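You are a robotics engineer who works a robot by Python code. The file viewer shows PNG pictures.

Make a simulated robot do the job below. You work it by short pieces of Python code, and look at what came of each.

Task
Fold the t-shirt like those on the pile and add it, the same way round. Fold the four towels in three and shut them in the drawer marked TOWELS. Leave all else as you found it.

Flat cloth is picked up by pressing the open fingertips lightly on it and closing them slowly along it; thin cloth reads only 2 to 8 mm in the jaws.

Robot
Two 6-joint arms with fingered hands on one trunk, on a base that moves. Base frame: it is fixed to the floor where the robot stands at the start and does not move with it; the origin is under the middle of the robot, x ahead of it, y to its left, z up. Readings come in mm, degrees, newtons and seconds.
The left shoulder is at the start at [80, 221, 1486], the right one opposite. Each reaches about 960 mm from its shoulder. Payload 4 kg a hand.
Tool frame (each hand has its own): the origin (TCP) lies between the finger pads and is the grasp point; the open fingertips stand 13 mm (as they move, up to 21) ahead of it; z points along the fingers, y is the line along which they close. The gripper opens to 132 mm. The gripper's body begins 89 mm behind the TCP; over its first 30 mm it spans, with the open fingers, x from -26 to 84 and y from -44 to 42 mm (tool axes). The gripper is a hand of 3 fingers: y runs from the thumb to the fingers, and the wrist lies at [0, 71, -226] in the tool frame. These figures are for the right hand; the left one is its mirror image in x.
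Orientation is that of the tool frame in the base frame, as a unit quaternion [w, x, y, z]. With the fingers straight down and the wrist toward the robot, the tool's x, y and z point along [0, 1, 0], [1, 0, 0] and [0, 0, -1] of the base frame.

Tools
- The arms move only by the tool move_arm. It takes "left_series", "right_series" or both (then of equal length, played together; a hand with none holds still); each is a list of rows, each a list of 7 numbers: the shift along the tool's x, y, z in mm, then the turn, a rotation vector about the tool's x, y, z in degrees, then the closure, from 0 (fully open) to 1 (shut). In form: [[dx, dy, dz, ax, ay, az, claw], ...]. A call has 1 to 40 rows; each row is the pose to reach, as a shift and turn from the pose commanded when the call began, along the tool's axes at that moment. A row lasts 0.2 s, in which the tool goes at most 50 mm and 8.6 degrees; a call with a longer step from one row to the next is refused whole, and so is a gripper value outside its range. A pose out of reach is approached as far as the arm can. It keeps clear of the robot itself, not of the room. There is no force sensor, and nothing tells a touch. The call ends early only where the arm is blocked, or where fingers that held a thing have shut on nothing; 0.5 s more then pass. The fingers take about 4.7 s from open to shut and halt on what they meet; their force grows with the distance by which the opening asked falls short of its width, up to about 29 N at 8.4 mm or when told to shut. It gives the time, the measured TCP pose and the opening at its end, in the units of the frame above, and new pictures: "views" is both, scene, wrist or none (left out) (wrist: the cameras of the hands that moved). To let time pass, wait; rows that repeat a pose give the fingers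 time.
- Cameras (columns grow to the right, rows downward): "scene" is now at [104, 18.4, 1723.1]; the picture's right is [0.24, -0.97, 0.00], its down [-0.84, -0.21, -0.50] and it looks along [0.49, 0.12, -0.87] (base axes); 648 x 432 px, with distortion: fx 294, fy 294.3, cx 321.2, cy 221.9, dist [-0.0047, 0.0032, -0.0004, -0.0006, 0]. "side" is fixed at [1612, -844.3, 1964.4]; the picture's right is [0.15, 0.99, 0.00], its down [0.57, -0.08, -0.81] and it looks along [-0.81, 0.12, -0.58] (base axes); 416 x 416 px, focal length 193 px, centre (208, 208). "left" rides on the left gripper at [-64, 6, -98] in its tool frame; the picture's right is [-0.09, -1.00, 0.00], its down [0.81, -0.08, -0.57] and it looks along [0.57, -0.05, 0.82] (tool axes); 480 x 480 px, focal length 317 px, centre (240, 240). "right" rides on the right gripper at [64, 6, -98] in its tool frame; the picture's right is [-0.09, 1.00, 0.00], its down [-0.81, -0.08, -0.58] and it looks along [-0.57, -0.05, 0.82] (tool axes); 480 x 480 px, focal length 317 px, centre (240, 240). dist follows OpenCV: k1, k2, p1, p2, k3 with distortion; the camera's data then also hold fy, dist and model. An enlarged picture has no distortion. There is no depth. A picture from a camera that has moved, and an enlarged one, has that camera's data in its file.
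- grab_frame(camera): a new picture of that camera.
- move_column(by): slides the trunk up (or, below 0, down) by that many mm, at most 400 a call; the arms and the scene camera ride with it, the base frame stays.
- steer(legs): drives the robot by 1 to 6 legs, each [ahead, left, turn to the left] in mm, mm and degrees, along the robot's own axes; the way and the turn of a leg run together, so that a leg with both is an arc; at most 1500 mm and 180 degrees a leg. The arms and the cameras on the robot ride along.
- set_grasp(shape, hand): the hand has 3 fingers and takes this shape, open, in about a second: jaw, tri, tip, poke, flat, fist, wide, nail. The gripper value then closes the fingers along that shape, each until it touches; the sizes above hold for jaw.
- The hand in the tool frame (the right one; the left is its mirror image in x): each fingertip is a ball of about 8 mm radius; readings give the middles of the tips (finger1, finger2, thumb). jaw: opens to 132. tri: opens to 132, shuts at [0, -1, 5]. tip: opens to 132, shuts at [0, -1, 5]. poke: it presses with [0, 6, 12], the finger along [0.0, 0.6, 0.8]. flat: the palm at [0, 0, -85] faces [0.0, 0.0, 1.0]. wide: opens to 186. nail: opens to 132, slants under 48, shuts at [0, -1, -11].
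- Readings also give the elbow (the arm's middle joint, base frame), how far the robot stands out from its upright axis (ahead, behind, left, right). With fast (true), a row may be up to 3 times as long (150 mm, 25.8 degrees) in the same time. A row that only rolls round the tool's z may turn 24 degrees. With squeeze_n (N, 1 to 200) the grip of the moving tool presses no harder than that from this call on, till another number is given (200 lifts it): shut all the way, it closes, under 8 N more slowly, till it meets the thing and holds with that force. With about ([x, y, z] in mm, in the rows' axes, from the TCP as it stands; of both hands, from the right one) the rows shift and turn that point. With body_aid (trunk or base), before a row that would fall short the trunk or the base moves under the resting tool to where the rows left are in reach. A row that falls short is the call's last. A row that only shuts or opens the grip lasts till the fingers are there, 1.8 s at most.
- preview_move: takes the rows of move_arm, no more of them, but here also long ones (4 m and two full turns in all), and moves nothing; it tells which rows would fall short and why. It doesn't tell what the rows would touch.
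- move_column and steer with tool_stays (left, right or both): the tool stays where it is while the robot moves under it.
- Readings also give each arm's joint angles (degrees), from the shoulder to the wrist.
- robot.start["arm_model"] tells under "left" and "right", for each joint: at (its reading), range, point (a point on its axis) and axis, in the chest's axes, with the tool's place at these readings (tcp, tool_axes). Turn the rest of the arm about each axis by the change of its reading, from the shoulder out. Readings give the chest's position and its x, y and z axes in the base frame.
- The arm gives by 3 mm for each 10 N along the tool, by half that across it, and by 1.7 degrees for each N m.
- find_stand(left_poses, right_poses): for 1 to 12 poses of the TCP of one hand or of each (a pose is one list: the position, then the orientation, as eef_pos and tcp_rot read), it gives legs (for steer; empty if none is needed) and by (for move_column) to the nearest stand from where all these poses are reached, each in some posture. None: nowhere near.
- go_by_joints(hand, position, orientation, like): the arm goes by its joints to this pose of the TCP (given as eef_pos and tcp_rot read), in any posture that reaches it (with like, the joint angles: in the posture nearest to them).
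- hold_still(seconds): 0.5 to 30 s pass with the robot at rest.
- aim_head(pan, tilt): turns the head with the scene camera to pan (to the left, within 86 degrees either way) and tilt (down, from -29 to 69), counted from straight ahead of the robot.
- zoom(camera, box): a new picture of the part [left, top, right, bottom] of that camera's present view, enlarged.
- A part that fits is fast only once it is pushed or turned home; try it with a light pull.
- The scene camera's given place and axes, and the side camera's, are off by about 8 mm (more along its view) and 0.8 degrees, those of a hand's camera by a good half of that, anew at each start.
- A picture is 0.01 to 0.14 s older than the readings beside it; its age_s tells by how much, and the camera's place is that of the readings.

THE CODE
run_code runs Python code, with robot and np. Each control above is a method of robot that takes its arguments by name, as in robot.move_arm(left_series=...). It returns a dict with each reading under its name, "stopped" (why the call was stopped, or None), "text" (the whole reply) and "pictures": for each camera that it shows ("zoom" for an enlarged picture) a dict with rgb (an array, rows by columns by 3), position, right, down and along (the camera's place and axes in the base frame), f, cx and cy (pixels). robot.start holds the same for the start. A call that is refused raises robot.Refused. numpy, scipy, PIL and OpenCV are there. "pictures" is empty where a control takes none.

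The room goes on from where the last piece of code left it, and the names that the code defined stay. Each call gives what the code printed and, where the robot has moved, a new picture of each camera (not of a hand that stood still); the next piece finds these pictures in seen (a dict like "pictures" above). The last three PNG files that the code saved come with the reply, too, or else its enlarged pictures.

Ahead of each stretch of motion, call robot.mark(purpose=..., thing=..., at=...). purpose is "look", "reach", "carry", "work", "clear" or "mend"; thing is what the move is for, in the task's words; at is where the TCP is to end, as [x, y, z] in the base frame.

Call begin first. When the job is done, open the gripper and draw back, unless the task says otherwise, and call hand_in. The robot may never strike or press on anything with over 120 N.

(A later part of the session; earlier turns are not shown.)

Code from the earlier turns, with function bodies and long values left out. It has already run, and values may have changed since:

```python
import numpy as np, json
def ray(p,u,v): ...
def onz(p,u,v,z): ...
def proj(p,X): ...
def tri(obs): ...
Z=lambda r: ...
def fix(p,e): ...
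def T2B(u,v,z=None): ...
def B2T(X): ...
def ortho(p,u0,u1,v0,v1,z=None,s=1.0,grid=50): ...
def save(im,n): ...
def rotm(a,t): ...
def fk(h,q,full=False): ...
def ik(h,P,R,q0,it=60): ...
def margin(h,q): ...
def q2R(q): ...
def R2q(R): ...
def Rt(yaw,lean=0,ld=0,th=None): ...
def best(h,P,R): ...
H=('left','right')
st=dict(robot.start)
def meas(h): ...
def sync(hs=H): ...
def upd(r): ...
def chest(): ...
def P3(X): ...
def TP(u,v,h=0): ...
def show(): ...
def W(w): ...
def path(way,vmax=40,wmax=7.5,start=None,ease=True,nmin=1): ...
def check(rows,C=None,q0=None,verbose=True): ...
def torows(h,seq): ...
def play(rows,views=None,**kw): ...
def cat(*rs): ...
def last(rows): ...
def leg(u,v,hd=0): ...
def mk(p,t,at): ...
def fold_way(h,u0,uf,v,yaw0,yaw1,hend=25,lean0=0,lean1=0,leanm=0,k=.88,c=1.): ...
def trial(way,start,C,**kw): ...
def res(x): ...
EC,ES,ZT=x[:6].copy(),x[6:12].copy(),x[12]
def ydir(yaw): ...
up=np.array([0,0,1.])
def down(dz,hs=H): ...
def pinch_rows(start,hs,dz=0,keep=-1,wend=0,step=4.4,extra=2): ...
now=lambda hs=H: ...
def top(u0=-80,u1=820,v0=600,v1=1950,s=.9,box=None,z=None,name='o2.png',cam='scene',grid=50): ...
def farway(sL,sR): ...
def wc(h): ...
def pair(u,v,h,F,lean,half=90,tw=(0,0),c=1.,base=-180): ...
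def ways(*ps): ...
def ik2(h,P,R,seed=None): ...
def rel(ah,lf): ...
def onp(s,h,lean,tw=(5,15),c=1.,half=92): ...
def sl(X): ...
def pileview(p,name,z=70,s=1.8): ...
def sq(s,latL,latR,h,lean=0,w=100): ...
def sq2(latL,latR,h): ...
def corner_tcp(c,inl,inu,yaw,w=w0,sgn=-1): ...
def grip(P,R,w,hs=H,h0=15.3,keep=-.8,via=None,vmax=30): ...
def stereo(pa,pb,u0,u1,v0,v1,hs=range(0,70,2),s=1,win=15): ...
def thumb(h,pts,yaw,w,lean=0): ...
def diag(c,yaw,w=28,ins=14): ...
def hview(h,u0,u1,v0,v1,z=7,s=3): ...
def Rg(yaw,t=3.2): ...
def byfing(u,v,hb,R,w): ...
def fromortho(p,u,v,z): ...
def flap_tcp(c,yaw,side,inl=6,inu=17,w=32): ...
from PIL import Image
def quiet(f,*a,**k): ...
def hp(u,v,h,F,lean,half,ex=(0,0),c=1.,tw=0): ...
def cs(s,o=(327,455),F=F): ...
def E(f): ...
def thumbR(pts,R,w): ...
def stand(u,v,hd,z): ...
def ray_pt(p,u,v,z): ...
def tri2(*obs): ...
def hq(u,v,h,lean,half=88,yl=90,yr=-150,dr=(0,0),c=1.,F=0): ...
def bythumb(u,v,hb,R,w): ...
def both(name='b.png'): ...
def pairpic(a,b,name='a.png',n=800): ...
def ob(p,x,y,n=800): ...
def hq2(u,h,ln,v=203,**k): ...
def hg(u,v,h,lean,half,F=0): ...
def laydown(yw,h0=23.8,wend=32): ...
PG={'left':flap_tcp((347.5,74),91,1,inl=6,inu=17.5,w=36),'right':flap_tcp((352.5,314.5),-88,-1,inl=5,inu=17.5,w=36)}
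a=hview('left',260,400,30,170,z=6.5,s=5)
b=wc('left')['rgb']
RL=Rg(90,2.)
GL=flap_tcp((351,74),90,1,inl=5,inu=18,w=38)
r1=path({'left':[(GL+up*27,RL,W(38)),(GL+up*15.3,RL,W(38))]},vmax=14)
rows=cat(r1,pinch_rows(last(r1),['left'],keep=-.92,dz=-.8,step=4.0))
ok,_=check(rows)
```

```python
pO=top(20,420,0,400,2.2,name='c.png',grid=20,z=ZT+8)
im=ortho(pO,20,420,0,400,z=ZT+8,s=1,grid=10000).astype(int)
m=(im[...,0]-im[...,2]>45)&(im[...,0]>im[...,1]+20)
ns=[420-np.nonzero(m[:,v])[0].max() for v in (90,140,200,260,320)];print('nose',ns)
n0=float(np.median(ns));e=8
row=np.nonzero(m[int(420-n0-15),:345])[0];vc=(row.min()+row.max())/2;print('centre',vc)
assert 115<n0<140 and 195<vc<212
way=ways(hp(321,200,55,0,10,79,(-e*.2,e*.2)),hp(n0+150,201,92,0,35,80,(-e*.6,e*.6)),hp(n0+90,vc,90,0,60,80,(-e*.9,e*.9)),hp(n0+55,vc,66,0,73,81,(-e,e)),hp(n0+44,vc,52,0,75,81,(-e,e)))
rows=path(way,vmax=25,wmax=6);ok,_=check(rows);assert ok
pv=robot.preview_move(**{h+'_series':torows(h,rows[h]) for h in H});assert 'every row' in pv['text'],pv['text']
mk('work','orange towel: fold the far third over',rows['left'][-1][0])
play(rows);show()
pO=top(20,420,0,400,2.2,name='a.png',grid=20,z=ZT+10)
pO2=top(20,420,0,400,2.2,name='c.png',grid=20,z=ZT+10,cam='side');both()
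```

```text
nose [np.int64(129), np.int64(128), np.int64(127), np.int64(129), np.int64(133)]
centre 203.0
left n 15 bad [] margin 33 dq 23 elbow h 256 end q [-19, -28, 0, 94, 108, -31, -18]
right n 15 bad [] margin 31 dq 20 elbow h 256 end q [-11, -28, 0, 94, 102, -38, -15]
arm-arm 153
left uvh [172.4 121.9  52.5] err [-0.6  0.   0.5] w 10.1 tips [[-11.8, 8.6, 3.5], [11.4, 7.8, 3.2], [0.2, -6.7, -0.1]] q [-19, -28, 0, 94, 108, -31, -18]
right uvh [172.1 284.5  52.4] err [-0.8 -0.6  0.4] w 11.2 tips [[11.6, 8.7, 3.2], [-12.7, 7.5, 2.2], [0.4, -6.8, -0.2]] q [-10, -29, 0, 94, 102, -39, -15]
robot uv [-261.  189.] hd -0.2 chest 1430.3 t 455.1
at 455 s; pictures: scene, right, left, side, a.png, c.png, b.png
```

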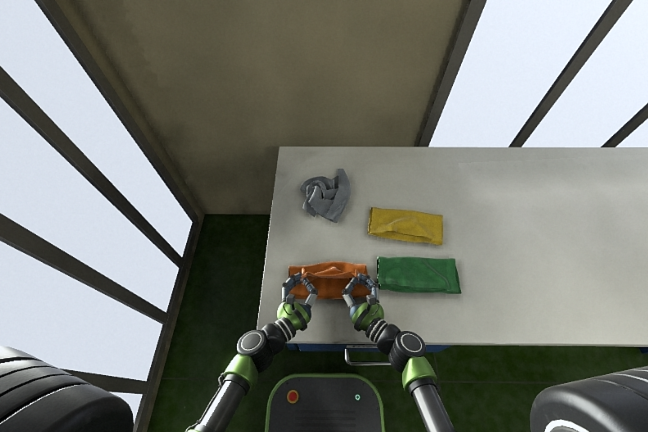

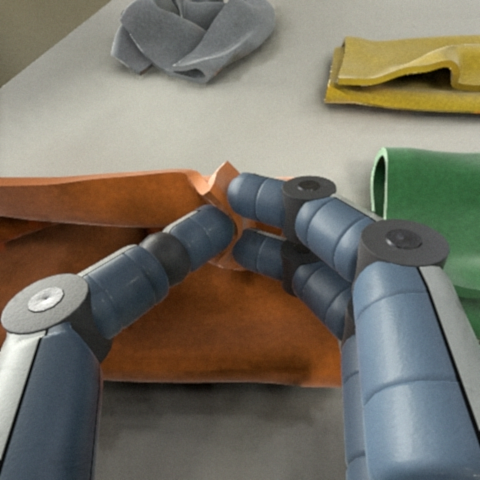

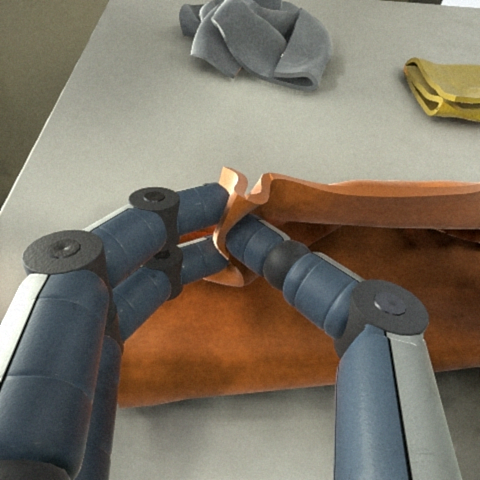

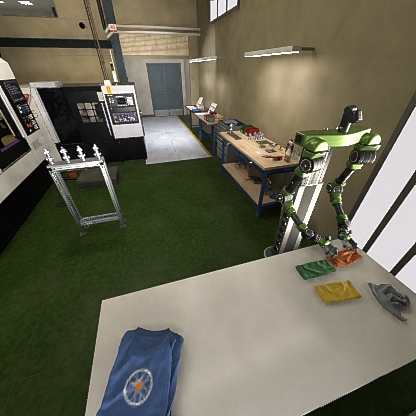

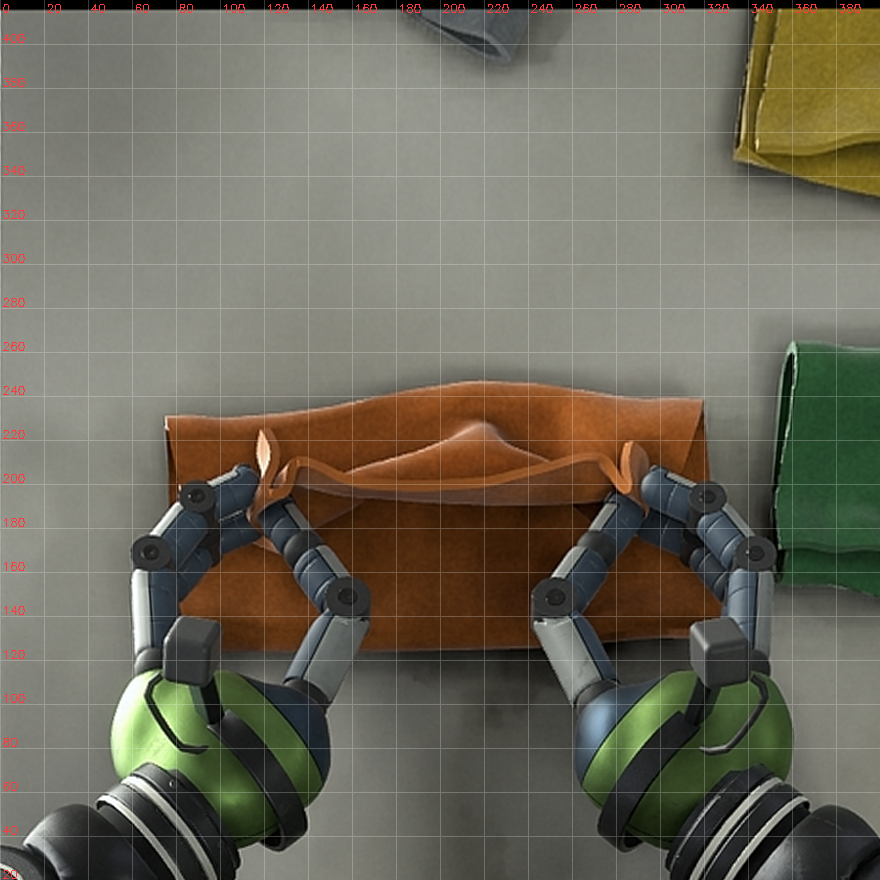

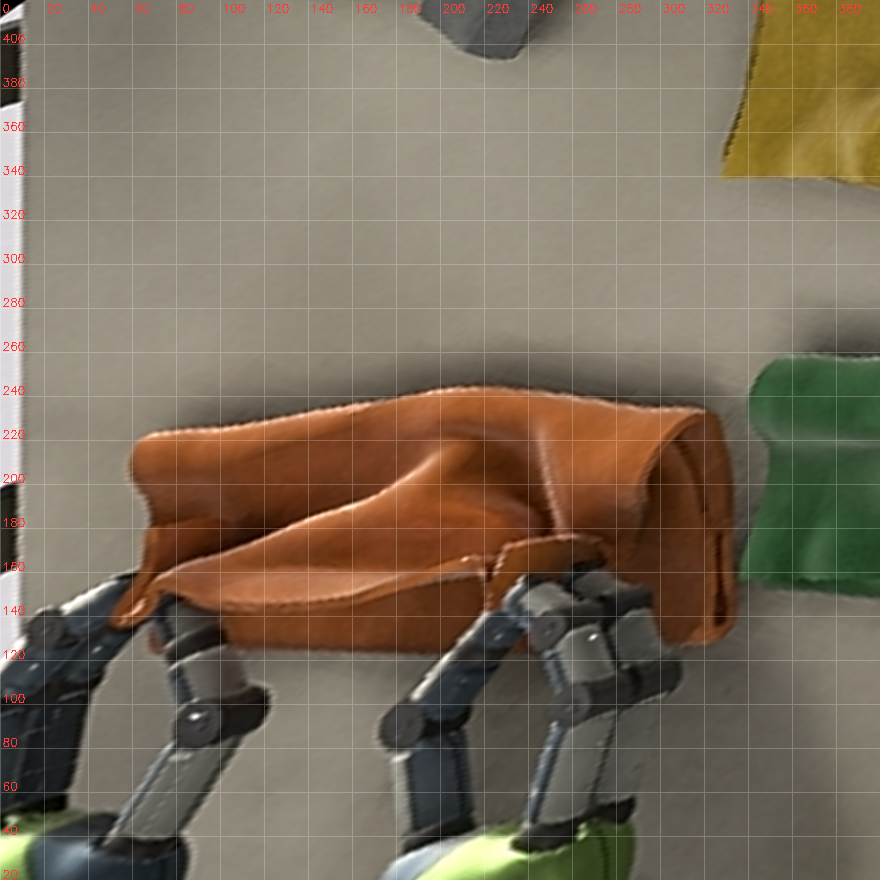

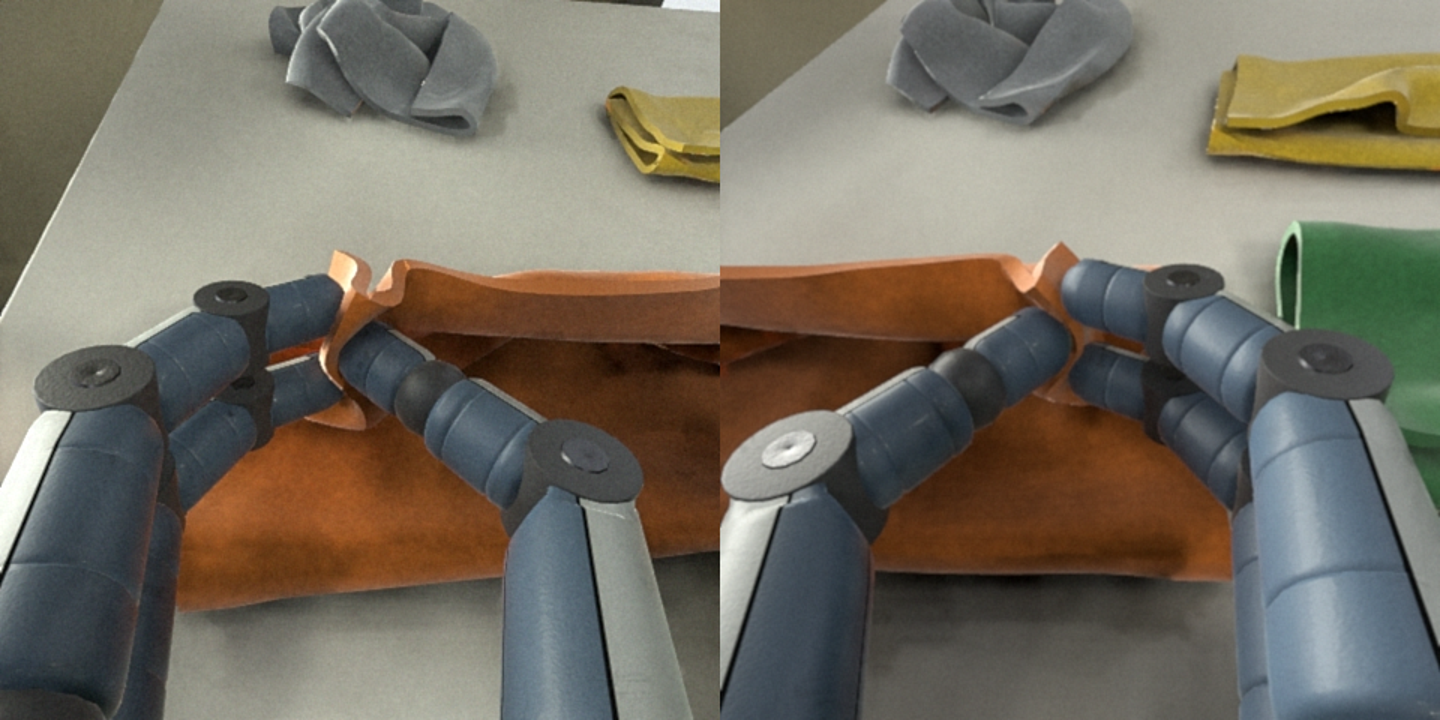

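```python
mk('clear','orange towel',TP(140,90,110))
e=9
N=hp(176,203,54,0,81,80,(-e,e))
way={h:[N[h],(N[h][0]+N[h][1][:,1]*5-ydir(0)*3-up*3,N[h][1],W(22)),(N[h][0]+N[h][1][:,1]*12-ydir(0)*12-up*2,N[h][1],W(44)),(N[h][0]+N[h][1][:,1]*16-ydir(0)*36+up*18,N[h][1],W(46))] for h in H}
b=hp(140,203,112,0,55,115,(-6,6),W(46))
for h in H: way[h].append(b[h])
rows=path(way,vmax=25);ok,_=check(rows);assert ok
pv=robot.preview_move(**{h+'_series':torows(h,rows[h]) for h in H});assert 'every row' in pv['text'],pv['text']
play(rows);show()
pO=top(20,420,0,400,2.2,name='a.png',grid=20,z=ZT+14)
pO2=top(20,420,0,400,2.2,name='c.png',grid=20,z=ZT+14,cam='side');both()
```

```text
left n 16 bad [] margin 26 dq 23 elbow h 279 end q [-10, -36, 0, 121, 57, -45, 46]
right n 16 bad [] margin 26 dq 19 elbow h 280 end q [-2, -36, 0, 121, 60, -52, 40]
arm-arm 160
left uvh [139.3  88.4 111.7] err [-0.7 -0.5 -0.3] w 44.3 tips [[-11.7, 29.4, 5.0], [12.0, 31.3, 5.4], [0.2, -31.6, 3.5]] q [-11, -36, 0, 121, 57, -44, 46]
right uvh [139.8 317.5 112.3] err [-0.3  0.5  0.3] w 43.6 tips [[11.9, 31.3, 5.8], [-11.8, 30.4, 5.5], [-0.2, -31.5, 5.2]] q [-2, -36, 0, 121, 61, -52, 38]
robot uv [-261.  189.] hd -0.2 chest 1430.3 t 459.6
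at 460 s; pictures: scene, right, left, side, a.png, c.png, b.png
```

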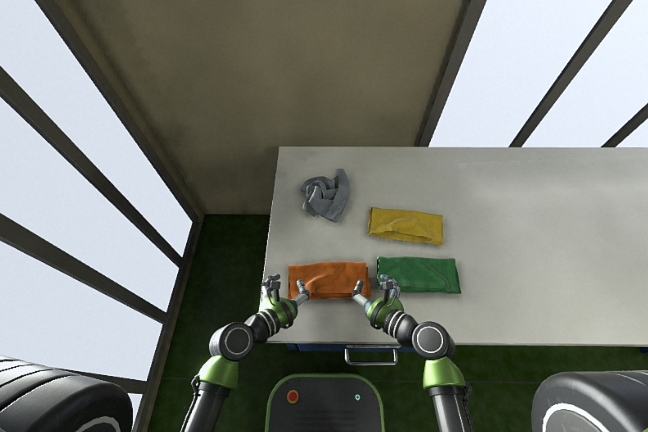

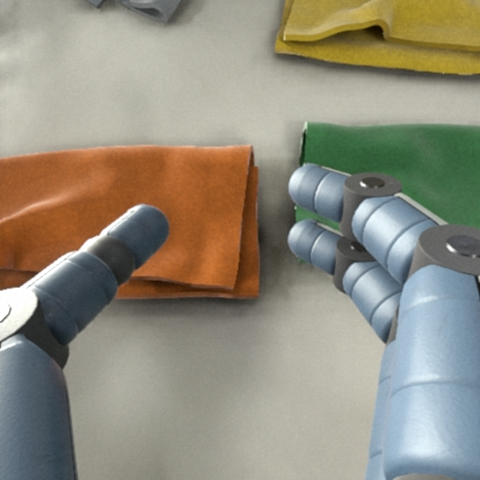

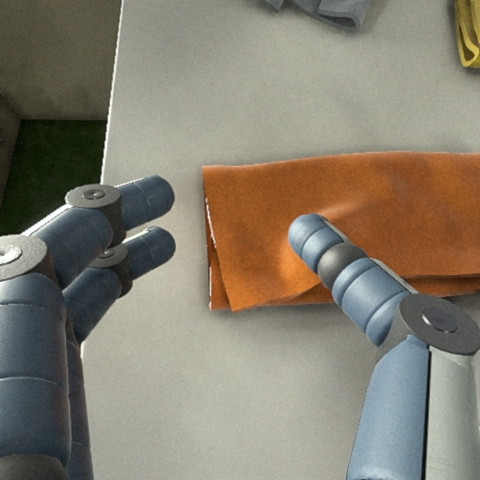

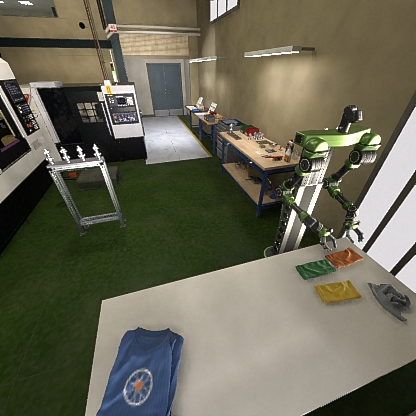

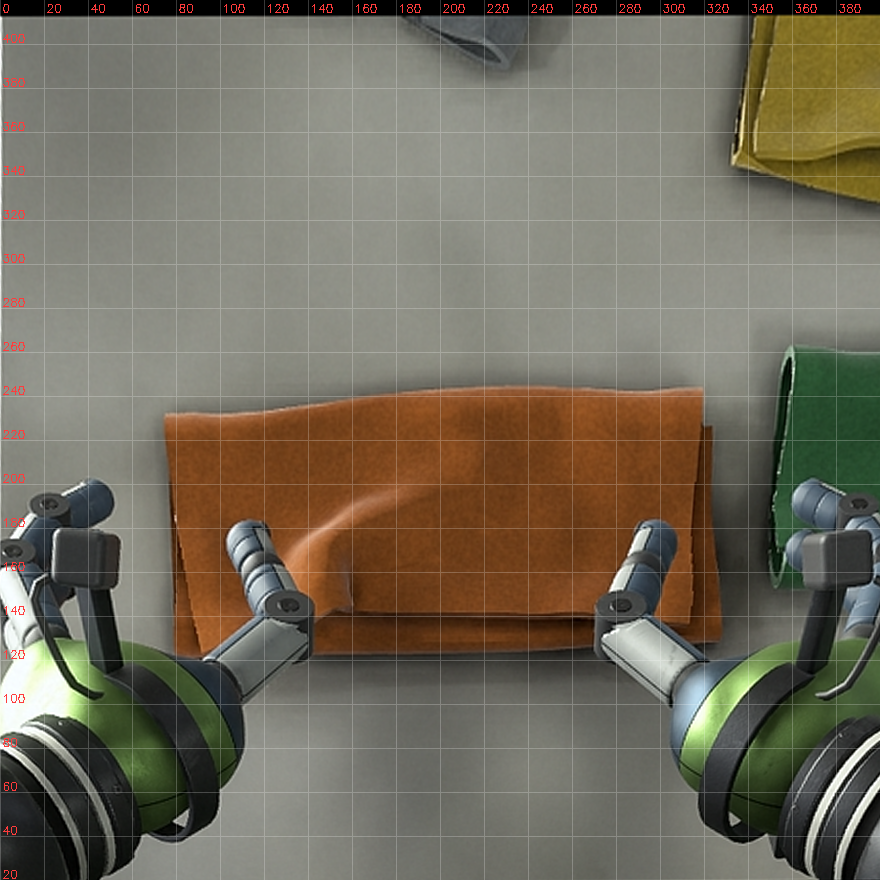

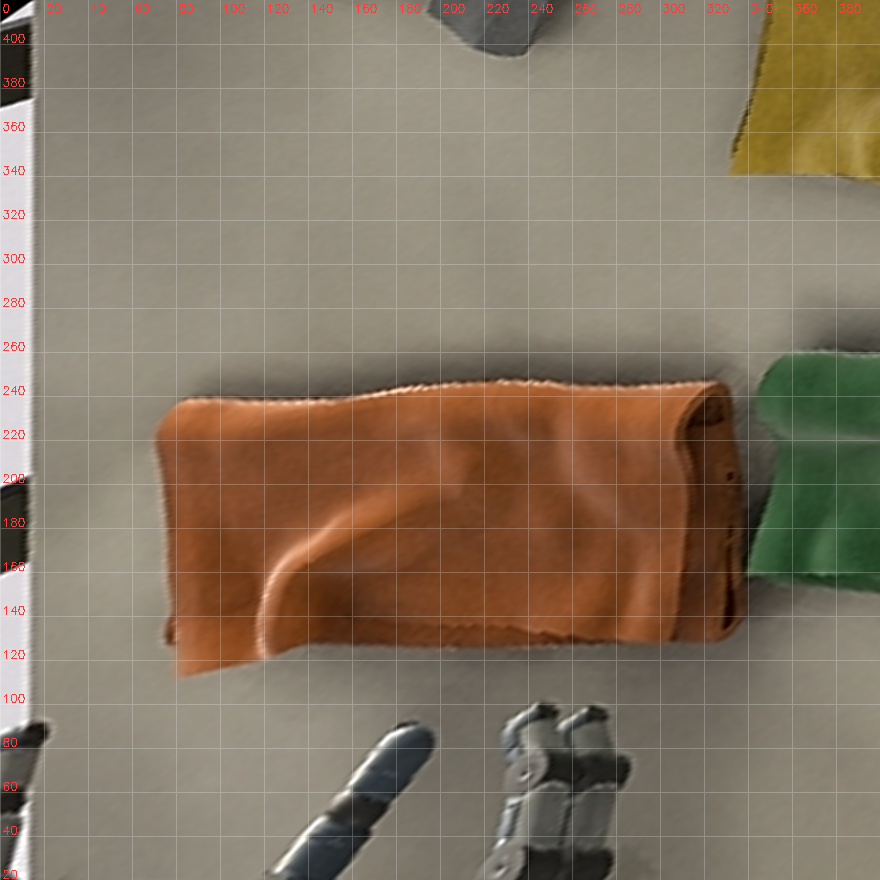

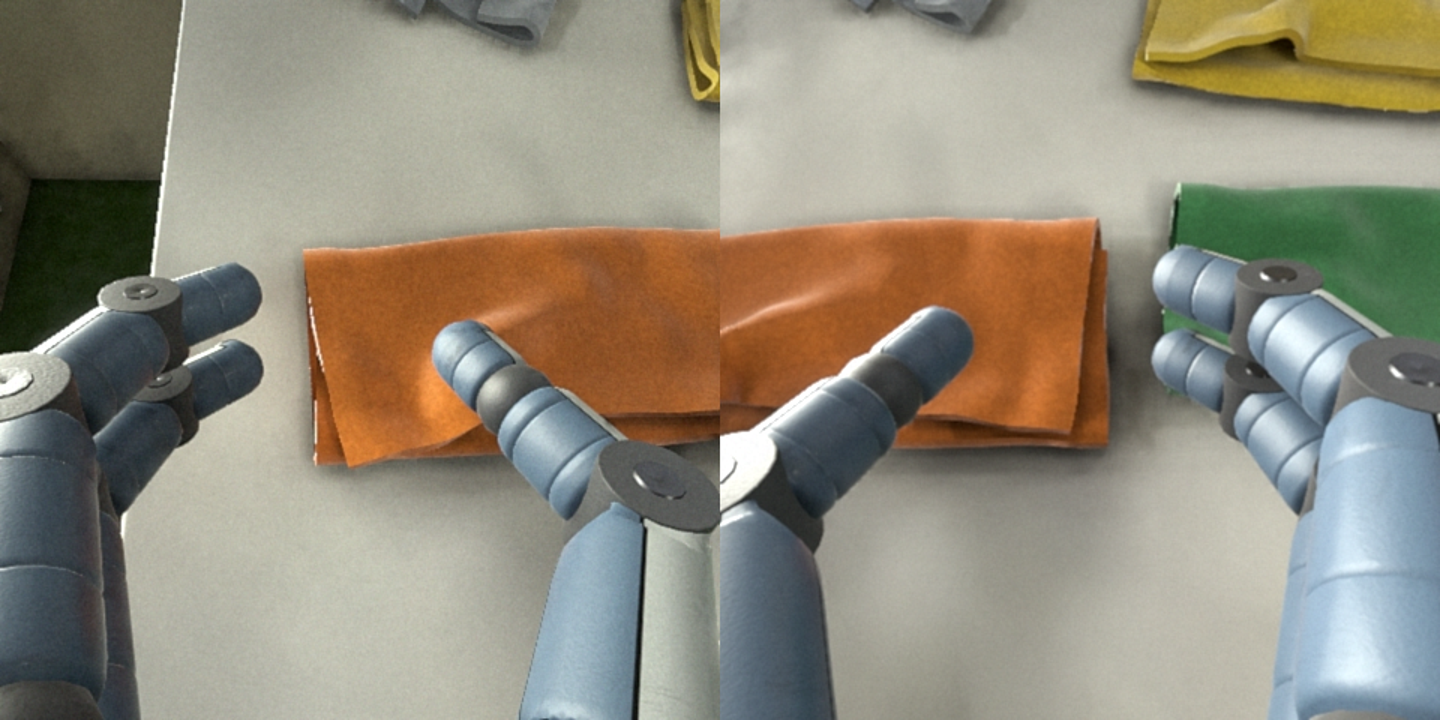

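```python
pG=top(360,680,40,340,3,name='a.png',grid=20,z=ZT+12)
im=np.array(Image.open('a.png')).astype(float);Image.fromarray(np.clip((im-20)*1.8,0,255).astype(np.uint8)).save('a.png')
pG2=top(360,680,40,340,3,name='b.png',grid=20,z=ZT+12,cam='side')
im=np.array(Image.open('b.png')).astype(float);Image.fromarray(np.clip((im-20)*1.8,0,255).astype(np.uint8)).save('b.png')
zs=fix(Z(robot.zoom(camera='side',box=[364,276,416,328])),ES);zc=fix(Z(robot.zoom(camera='scene',box=[285,165,370,225])),EC)
for z_ in (zs,zc): z_['rgb']=np.clip((z_['rgb'].astype(float)-20)*1.8,0,255).astype(np.uint8)
pairpic(zc,zs,'c.png')
```

```text
at 460 s; pictures: a.png, b.png, c.png
```

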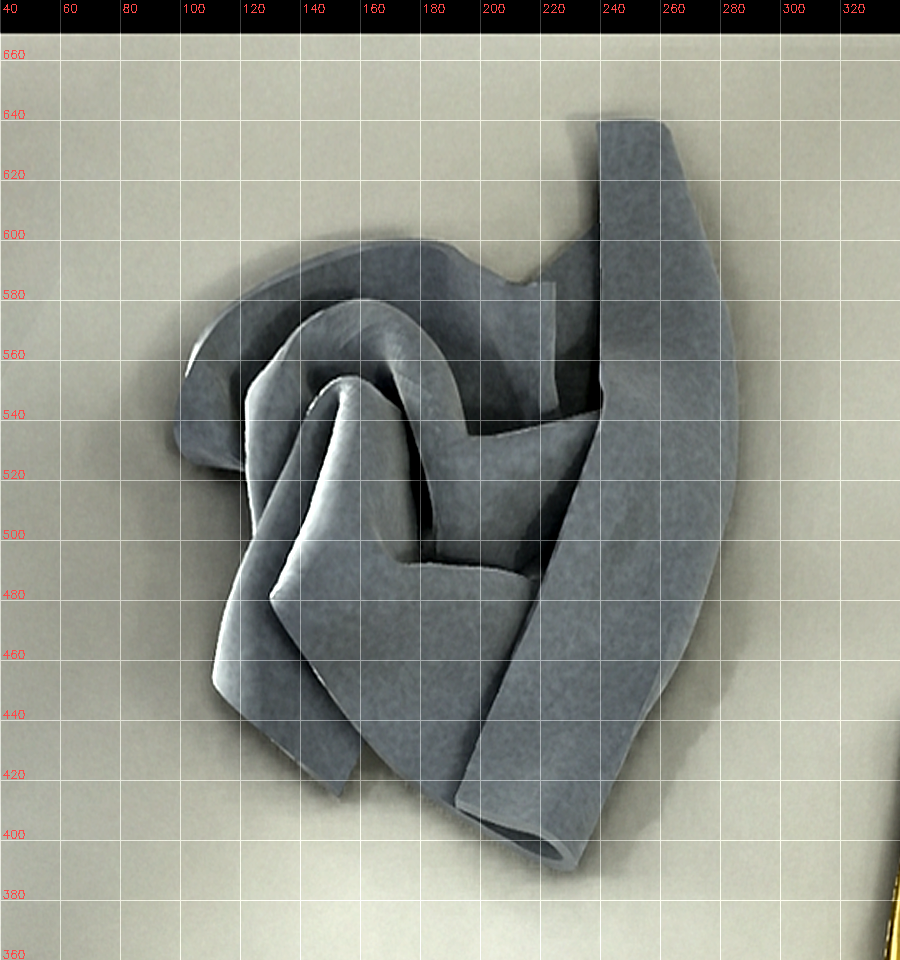

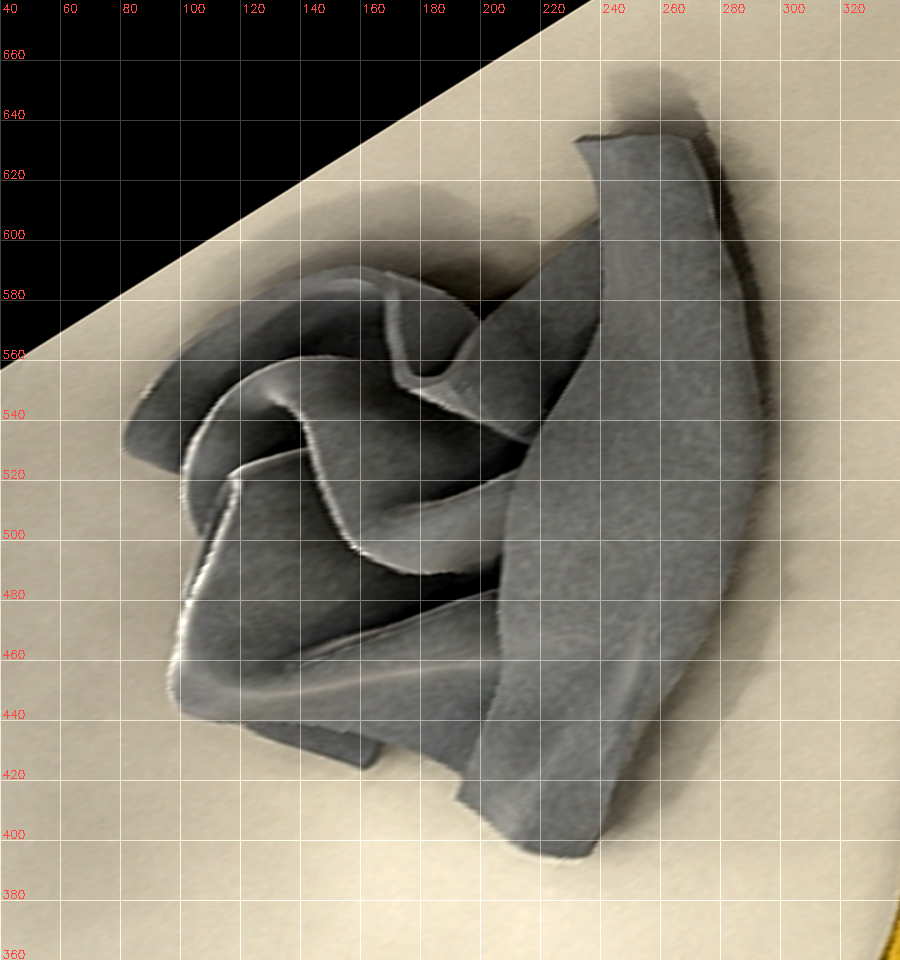

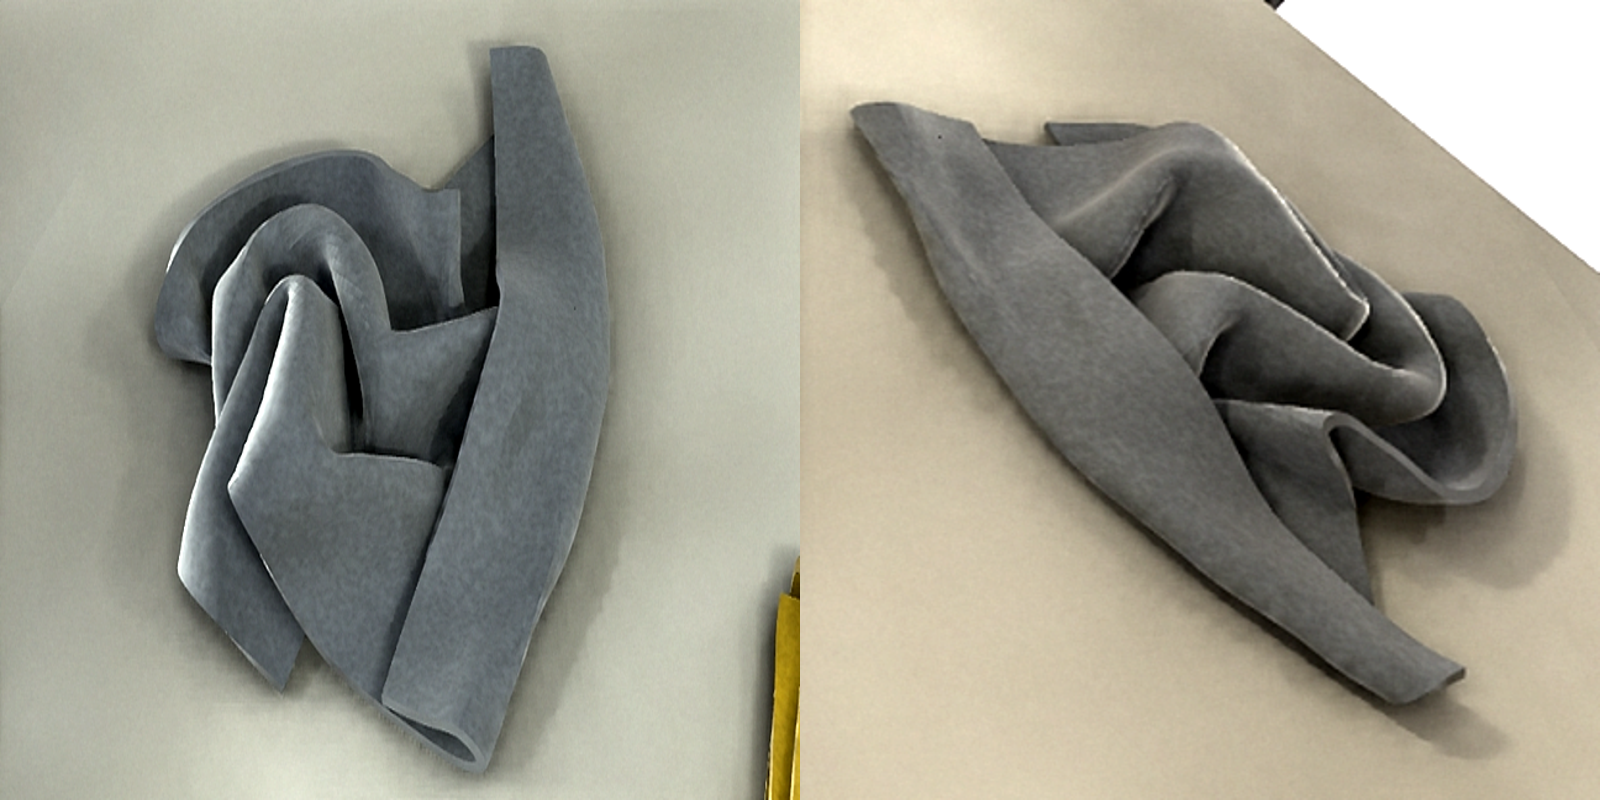

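```python
print('A',tri2(ray_pt(pG,639.5,239,12),ray_pt(pG2,633.5,231.5,12)))
print('A nose',tri2(ray_pt(pG,639,262,12),ray_pt(pG2,634.5,268,12)))
print('B',tri2(ray_pt(pG,413,192,12),ray_pt(pG2,414,192,12)))
print('B nose',tri2(ray_pt(pG,392,232,12),ray_pt(pG2,395,236,12)))
def foot(u,v,hd,X=(120,33)):
    f=ydir(hd);l=ydir(hd+90);d=TP(*X)-TP(u,v);a,b=abs(d@f)-(260-90),abs(d@l)-(250-90)
    return np.hypot(max(a,0),max(b,0))-90-30
ST=(-65,395,20);L=leg(*ST);print(L)
x0=B2T(st['robot x, y, heading'][:2]);hd0=-.2;pos=np.array(x0[:2],float);mind=999
for i in range(50):
    a=np.radians(hd0+L[2]*(i+.5)/50);pos+=np.array([np.cos(a)*L[0]-np.sin(a)*L[1],-(np.sin(a)*L[0]+np.cos(a)*L[1])])/50
    mind=min(mind,foot(*pos,hd0+L[2]*(i+1)/50))
print(pos,mind)
C=stand(*ST,1430)
GB=flap_tcp((413,192),155,1,inl=5,inu=15,w=34);print(P3(GB))
G={'left':(GB+up*22,Rg(155),1.),'right':(TP(622,255,17),Rt(-88,0,0),1.)}
F=10
way=ways({'left':(TP(440,190,90),Rt(140,10,20),1.),'right':(TP(605,265,90),Rt(-98,12,20),1.)},hq(510,185,240,30,F=35,yl=90,yr=-145),hq(540,165,400,58,F=F,yr=-135),hq(520,165,320,50,F=F,yr=-135),hq(280,205,110,25,F=F,yr=-138),hq(375,190,30,0,F=F,yr=-145))
trial(way,G,C)
S=hp(497,169,16,F,0,82)
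way=ways(hp(487,171,55,F,10,82),hp(440,179,94,F,35,82),hp(380,190,92,F,60,82),hp(333,198,54,F,75,82))
trial(way,S,C)
```

```text
A (array([634.2, 238.4,  18.2]), [0.3, 0.3])
A nose (array([636.1, 263.8,  11.3]), [3.2, 3.2])
B (array([413.7, 191.8,  11.5]), [0.3, 0.3])
B nose (array([393.9, 232.3,   8.7]), [0.2, 0.2])
[158.42439635130506, -237.73233850366995, 20.15]
[-65.179 395.171] 47.321661677969445
[434.303 218.484   0.   ]
 start left [-24.  11.   0.  82.  15. -59. 155.] 0 elbow [ 175.  176. -361.]
 start right [ -5.  43.   0.  29.  42. -62.  95.] 0 elbow [ 359. -197. -248.]
left n 29 bad [] margin 17 dq 11 elbow h 256 end q [-3, 8, 0, 86, 40, -98, 87]
right n 29 bad [(19, 21), (20, 52), (21, 80), (22, 102), (23, 114), (24, 104), (25, 78), (26, 50), (27, 33), (28, 27)] margin 0 dq 15 elbow h 256 end q [-24, -4, 0, 100, 1, -56, 172]
arm-arm 170
 start left [ -5.  31.   0.  50.  40. -86.  81.] 0 elbow [ 301.  200. -302.]
 start right [-10.  21.   0.  66.  39. -75. 104.] 0 elbow [ 245. -191. -336.]
left n 13 bad [] margin 26 dq 17 elbow h 256 end q [5, -25, 0, 93, 92, -55, -10]
right n 13 bad [(10, 3), (11, 138), (12, 165)] margin 0 dq 52 elbow h 256 end q [-58, -20, 0, 88, -107, -28, 172]
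arm-arm 164
at 460 s; pictures: none, as the robot has not moved
```

```python
for ST,cz,F in (((-65,395,20),1430,12),((-55,350,17),1430,12),((-50,335,15),1430,10),((-60,340,18),1410,12)):
    C=stand(*ST,cz);print('==',ST,cz,F,'leg gap',round(foot(*ST)))
    def q_(s): return cs(s,(292,200),F)
    way=ways({'left':(TP(440,190,90),Rt(140,10,20),1.),'right':(TP(605,265,90),Rt(-95,12,20),1.)},hq(510,185,240,30,F=35,yl=90,yr=-135),hq(*q_(250),400,58,F=F,yr=-122),hq(*q_(230),320,50,F=F,yr=-122),hq(*q_(-10),110,25,F=F,yr=-122),hq(*q_(80),30,0,F=F,yr=-128))
    r,t=quiet(trial,way,G,C);print(t)
    S=hp(*q_(211),16,F,0,82)
    e=(4,20)
    way=ways(hp(*q_(200),55,F,10,82,(e[0]*.2,e[1]*.2)),hp(*q_(150),94,F,35,82,(e[0]*.6,e[1]*.6)),hp(*q_(90),92,F,60,82,(e[0]*.9,e[1]*.9)),hp(*q_(46),54,F,75,82,e))
    r,t=quiet(trial,way,S,C);print('\n'.join(t.splitlines()[2:]))
```

```text
== (-65, 395, 20) 1430 12 leg gap 53
 start left [-24.  11.   0.  82.  15. -59. 155.] 0 elbow [ 175.  176. -361.]
 start right [ -5.  43.   0.  29.  42. -62.  95.] 0 elbow [ 359. -197. -248.]
left n 29 bad [] margin 17 dq 11 elbow h 256 end q [-2, 7, 0, 88, 40, -98, 88]
right n 29 bad [] margin 3 dq 15 elbow h 256 end q [-22, -2, 0, 98, 17, -59, 154]
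arm-arm 169

left n 13 bad [] margin 27 dq 19 elbow h 256 end q [0, -26, 0, 93, 97, -45, -11]
right n 13 bad [] margin 39 dq 26 elbow h 256 end q [-27, -25, 0, 93, 109, -27, -17]
arm-arm 164
== (-55, 350, 17) 1430 12 leg gap 9
 start left [-27.   8.   0.  85.  10. -58. 163.] 0 elbow [ 158.  179. -365.]
 start right [ -5.  37.   0.  39.  41. -67.  96.] 0 elbow [ 334. -201. -275.]
left n 29 bad [] margin 12 dq 10 elbow h 256 end q [-4, 2, 0, 94, 40, -95, 93]
right n 29 bad [] margin 9 dq 12 elbow h 256 end q [-20, -6, 0, 102, 20, -61, 149]
arm-arm 169

left n 13 bad [] margin 28 dq 24 elbow h 256 end q [-11, -30, 0, 96, 109, -32, -19]
right n 13 bad [] margin 35 dq 21 elbow h 256 end q [-20, -28, 0, 94, 103, -36, -15]
arm-arm 164
== (-50, 335, 15) 1430 10 leg gap -6
 start left [-27.   7.   0.  87.   9. -58. 165.] 0 elbow [ 149.  183. -368.]
 start right [ -6.  37.   0.  40.  41. -68.  96.] 0 elbow [ 330. -197. -278.]
left n 29 bad [] margin 9 dq 10 elbow h 257 end q [-4, 0, 0, 96, 40, -95, 93]
right n 29 bad [] margin 6 dq 12 elbow h 256 end q [-21, -7, 0, 104, 19, -61, 150]
arm-arm 169

left n 13 bad [] margin 27 dq 24 elbow h 257 end q [-12, -32, 0, 96, 111, -32, -21]
right n 13 bad [] margin 35 dq 22 elbow h 256 end q [-22, -30, 0, 95, 105, -35, -16]
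arm-arm 164
== (-60, 340, 18) 1410 12 leg gap 3
 start left [-29.  10.   0.  87.   9. -61. 164.] 0 elbow [ 165.  171. -363.]
 start right [ -2.  35.   0.  47.  40. -72.  99.] 0 elbow [ 322. -212. -286.]
left n 29 bad [] margin 10 dq 10 elbow h 236 end q [-7, 3, 0, 96, 40, -96, 96]
right n 29 bad [] margin 11 dq 11 elbow h 236 end q [-17, -7, 0, 106, 20, -65, 148]
arm-arm 169

left n 13 bad [] margin 26 dq 26 elbow h 236 end q [-16, -31, 0, 100, 107, -27, -15]
right n 13 bad [] margin 32 dq 20 elbow h 236 end q [-15, -30, 0, 99, 97, -40, -9]
arm-arm 164
at 460 s; pictures: none, as the robot has not moved
```

```python
mk('reach','grey towel',GB+up*22)
r=upd(robot.steer(legs=[leg(-68,392,21)]));sync();show()
assert not r.get('stopped')
RB=Rg(154,1.5);RA=Rt(-88,0,0)
GB=flap_tcp((413.5,192),154,1,inl=5,inu=15,w=34);GA=TP(622,257)
way={'left':[(TP(370,175,125),Rt(132,25,15),W(40)),(GB+up*88,RB,W(34))],'right':[(TP(500,320,125),Rt(-80,28,15),W(40)),(GA+up*62,Rt(-88,4,20),W(32))]}
rows=path(way,vmax=34);ok,_=check(rows);assert ok
play(rows);show()
a=hview('left',360,500,140,280,z=14,s=5);b=hview('right',540,680,190,330,z=16,s=5)
save(np.hstack([a,b]),'a.png')
```

```text
left uvh [268.5 155.6 111.8] err [0. 0. 0.] w 44.3 tips [[-11.7, 29.4, 5.0], [12.0, 31.3, 5.4], [0.2, -31.6, 3.5]] q [-11, -36, 0, 121, 57, -44, 46]
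right uvh [351.7 370.1 111.6] err [0. 0. 0.] w 43.6 tips [[11.9, 31.3, 5.8], [-11.8, 30.4, 5.5], [-0.2, -31.5, 5.2]] q [-2, -36, 0, 122, 61, -53, 39]
robot uv [-73. 400.] hd 21.2 chest 1430.3 t 462.0
left n 12 bad [] margin 16 dq 15 elbow h 257 end q [-25, 11, 0, 92, 15, -68, 156]
right n 12 bad [] margin 25 dq 13 elbow h 256 end q [-4, 34, 0, 53, 39, -70, 103]
arm-arm 175
left uvh [433.9 218.4  88.8] err [-0.5  0.4  0.8] w 33.8 tips [[-12.2, 25.3, 5.0], [12.1, 24.9, 5.9], [-0.2, -26.6, 3.1]] q [-25, 11, 0, 93, 15, -68, 156]
right uvh [622.3 256.7  62. ] err [ 0.3  0.3 -0. ] w 31.0 tips [[11.9, 24.0, 5.2], [-11.8, 24.4, 5.9], [0.1, -24.9, 5.4]] q [-4, 33, 0, 55, 38, -71, 104]
robot uv [-73. 400.] hd 21.2 chest 1430.3 t 465.1
at 465 s; pictures: scene, right, left, side, a.png
```

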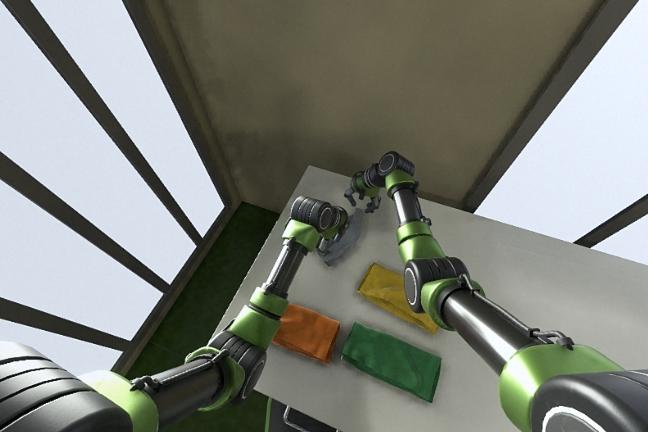

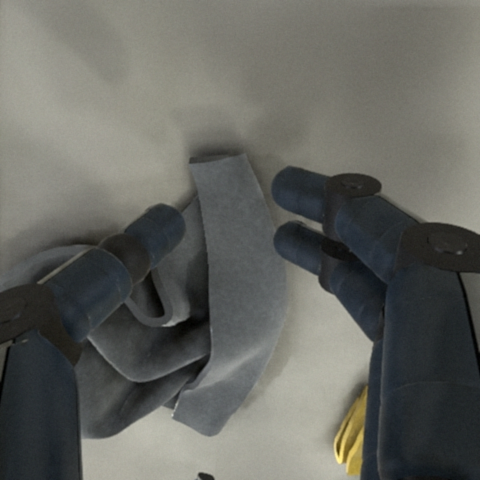

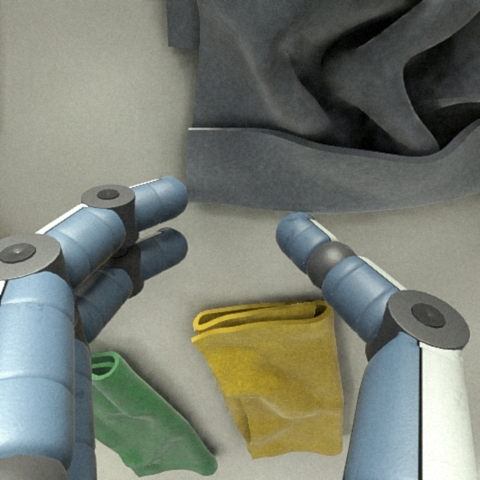

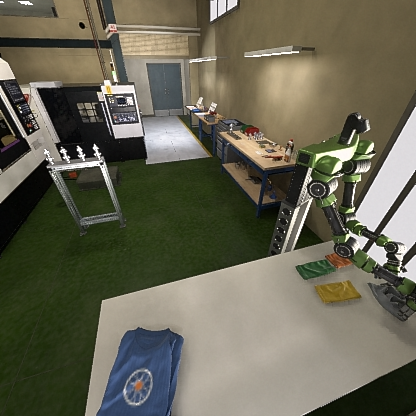

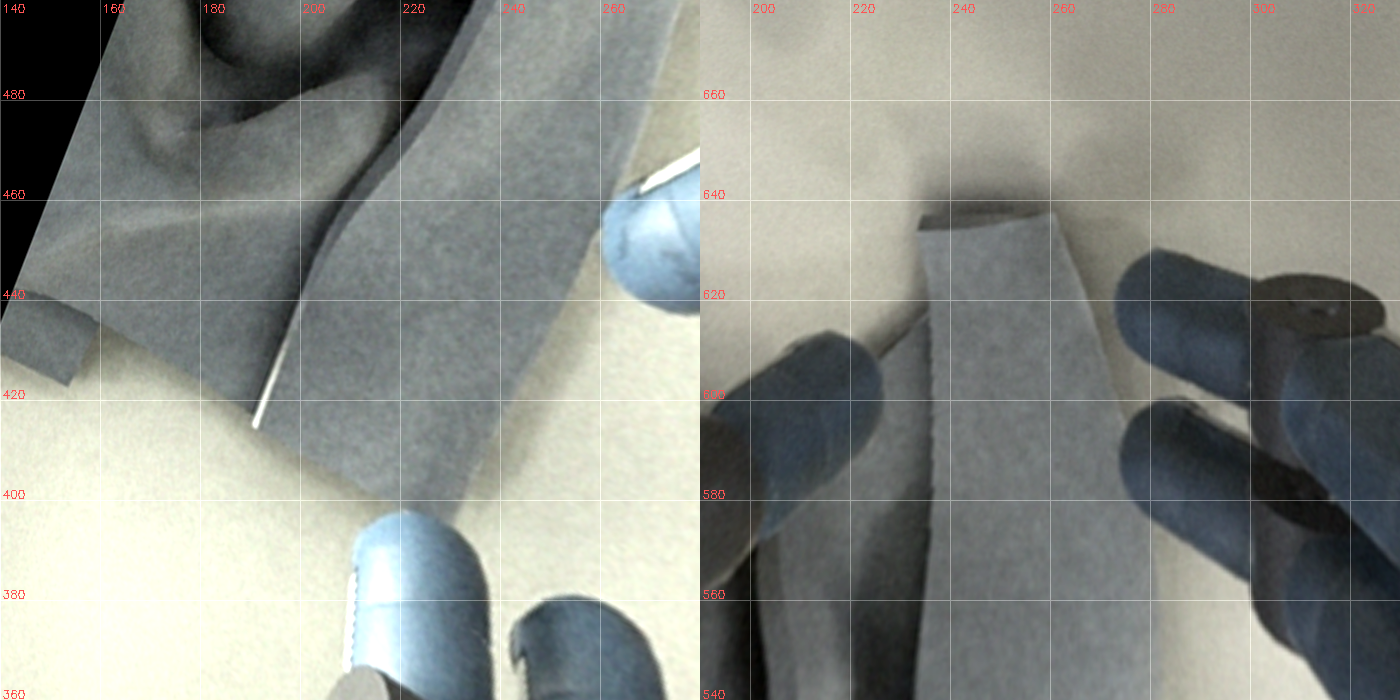

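```python
RB=Rg(155,-1.5);GB=flap_tcp((414,191.5),155,1,inl=5,inu=15,w=30)+up*23.2
RA=Rt(-82,0,0);GA=bythumb(622,240,15,RA,26);print(P3(GA))
r1=path({'left':[(GB+up*24,RB,W(30)),(GB,RB,W(30))],'right':[(GA+up*20,RA,W(26)),(GA,RA,W(26))]},vmax=20)
rows=cat(r1,pinch_rows(last(r1),H,keep={'left':-.8,'right':-.6},dz=-.4,step=4.0));ok,_=check(rows);assert ok
play(rows);show();both()
```

```text
[625.062 261.786  19.   ]
left n 16 bad [] margin 16 dq 4 elbow h 268 end q [-25, 10, 0, 82, 17, -54, 153]
right n 16 bad [] margin 22 dq 7 elbow h 343 end q [-3, 46, 0, 24, 43, -64, 89]
arm-arm 184
left uvh [443.  220.7  23. ] err [-0.   0.9  0.2] w 13.0 tips [[-11.2, 8.9, 3.0], [12.1, 9.0, 3.5], [-0.3, -7.5, 0.0]] q [-25, 10, 0, 83, 17, -54, 154]
right uvh [625.3 254.3  18.1] err [ 1.   1.1 -0.5] w 13.7 tips [[12.6, 8.0, 1.8], [-11.6, 10.1, 3.6], [-0.7, -8.7, 0.1]] q [-3, 45, 0, 26, 43, -65, 90]
robot uv [-73. 400.] hd 21.2 chest 1430.3 t 468.7
at 469 s; pictures: scene, right, left, side, b.png
```

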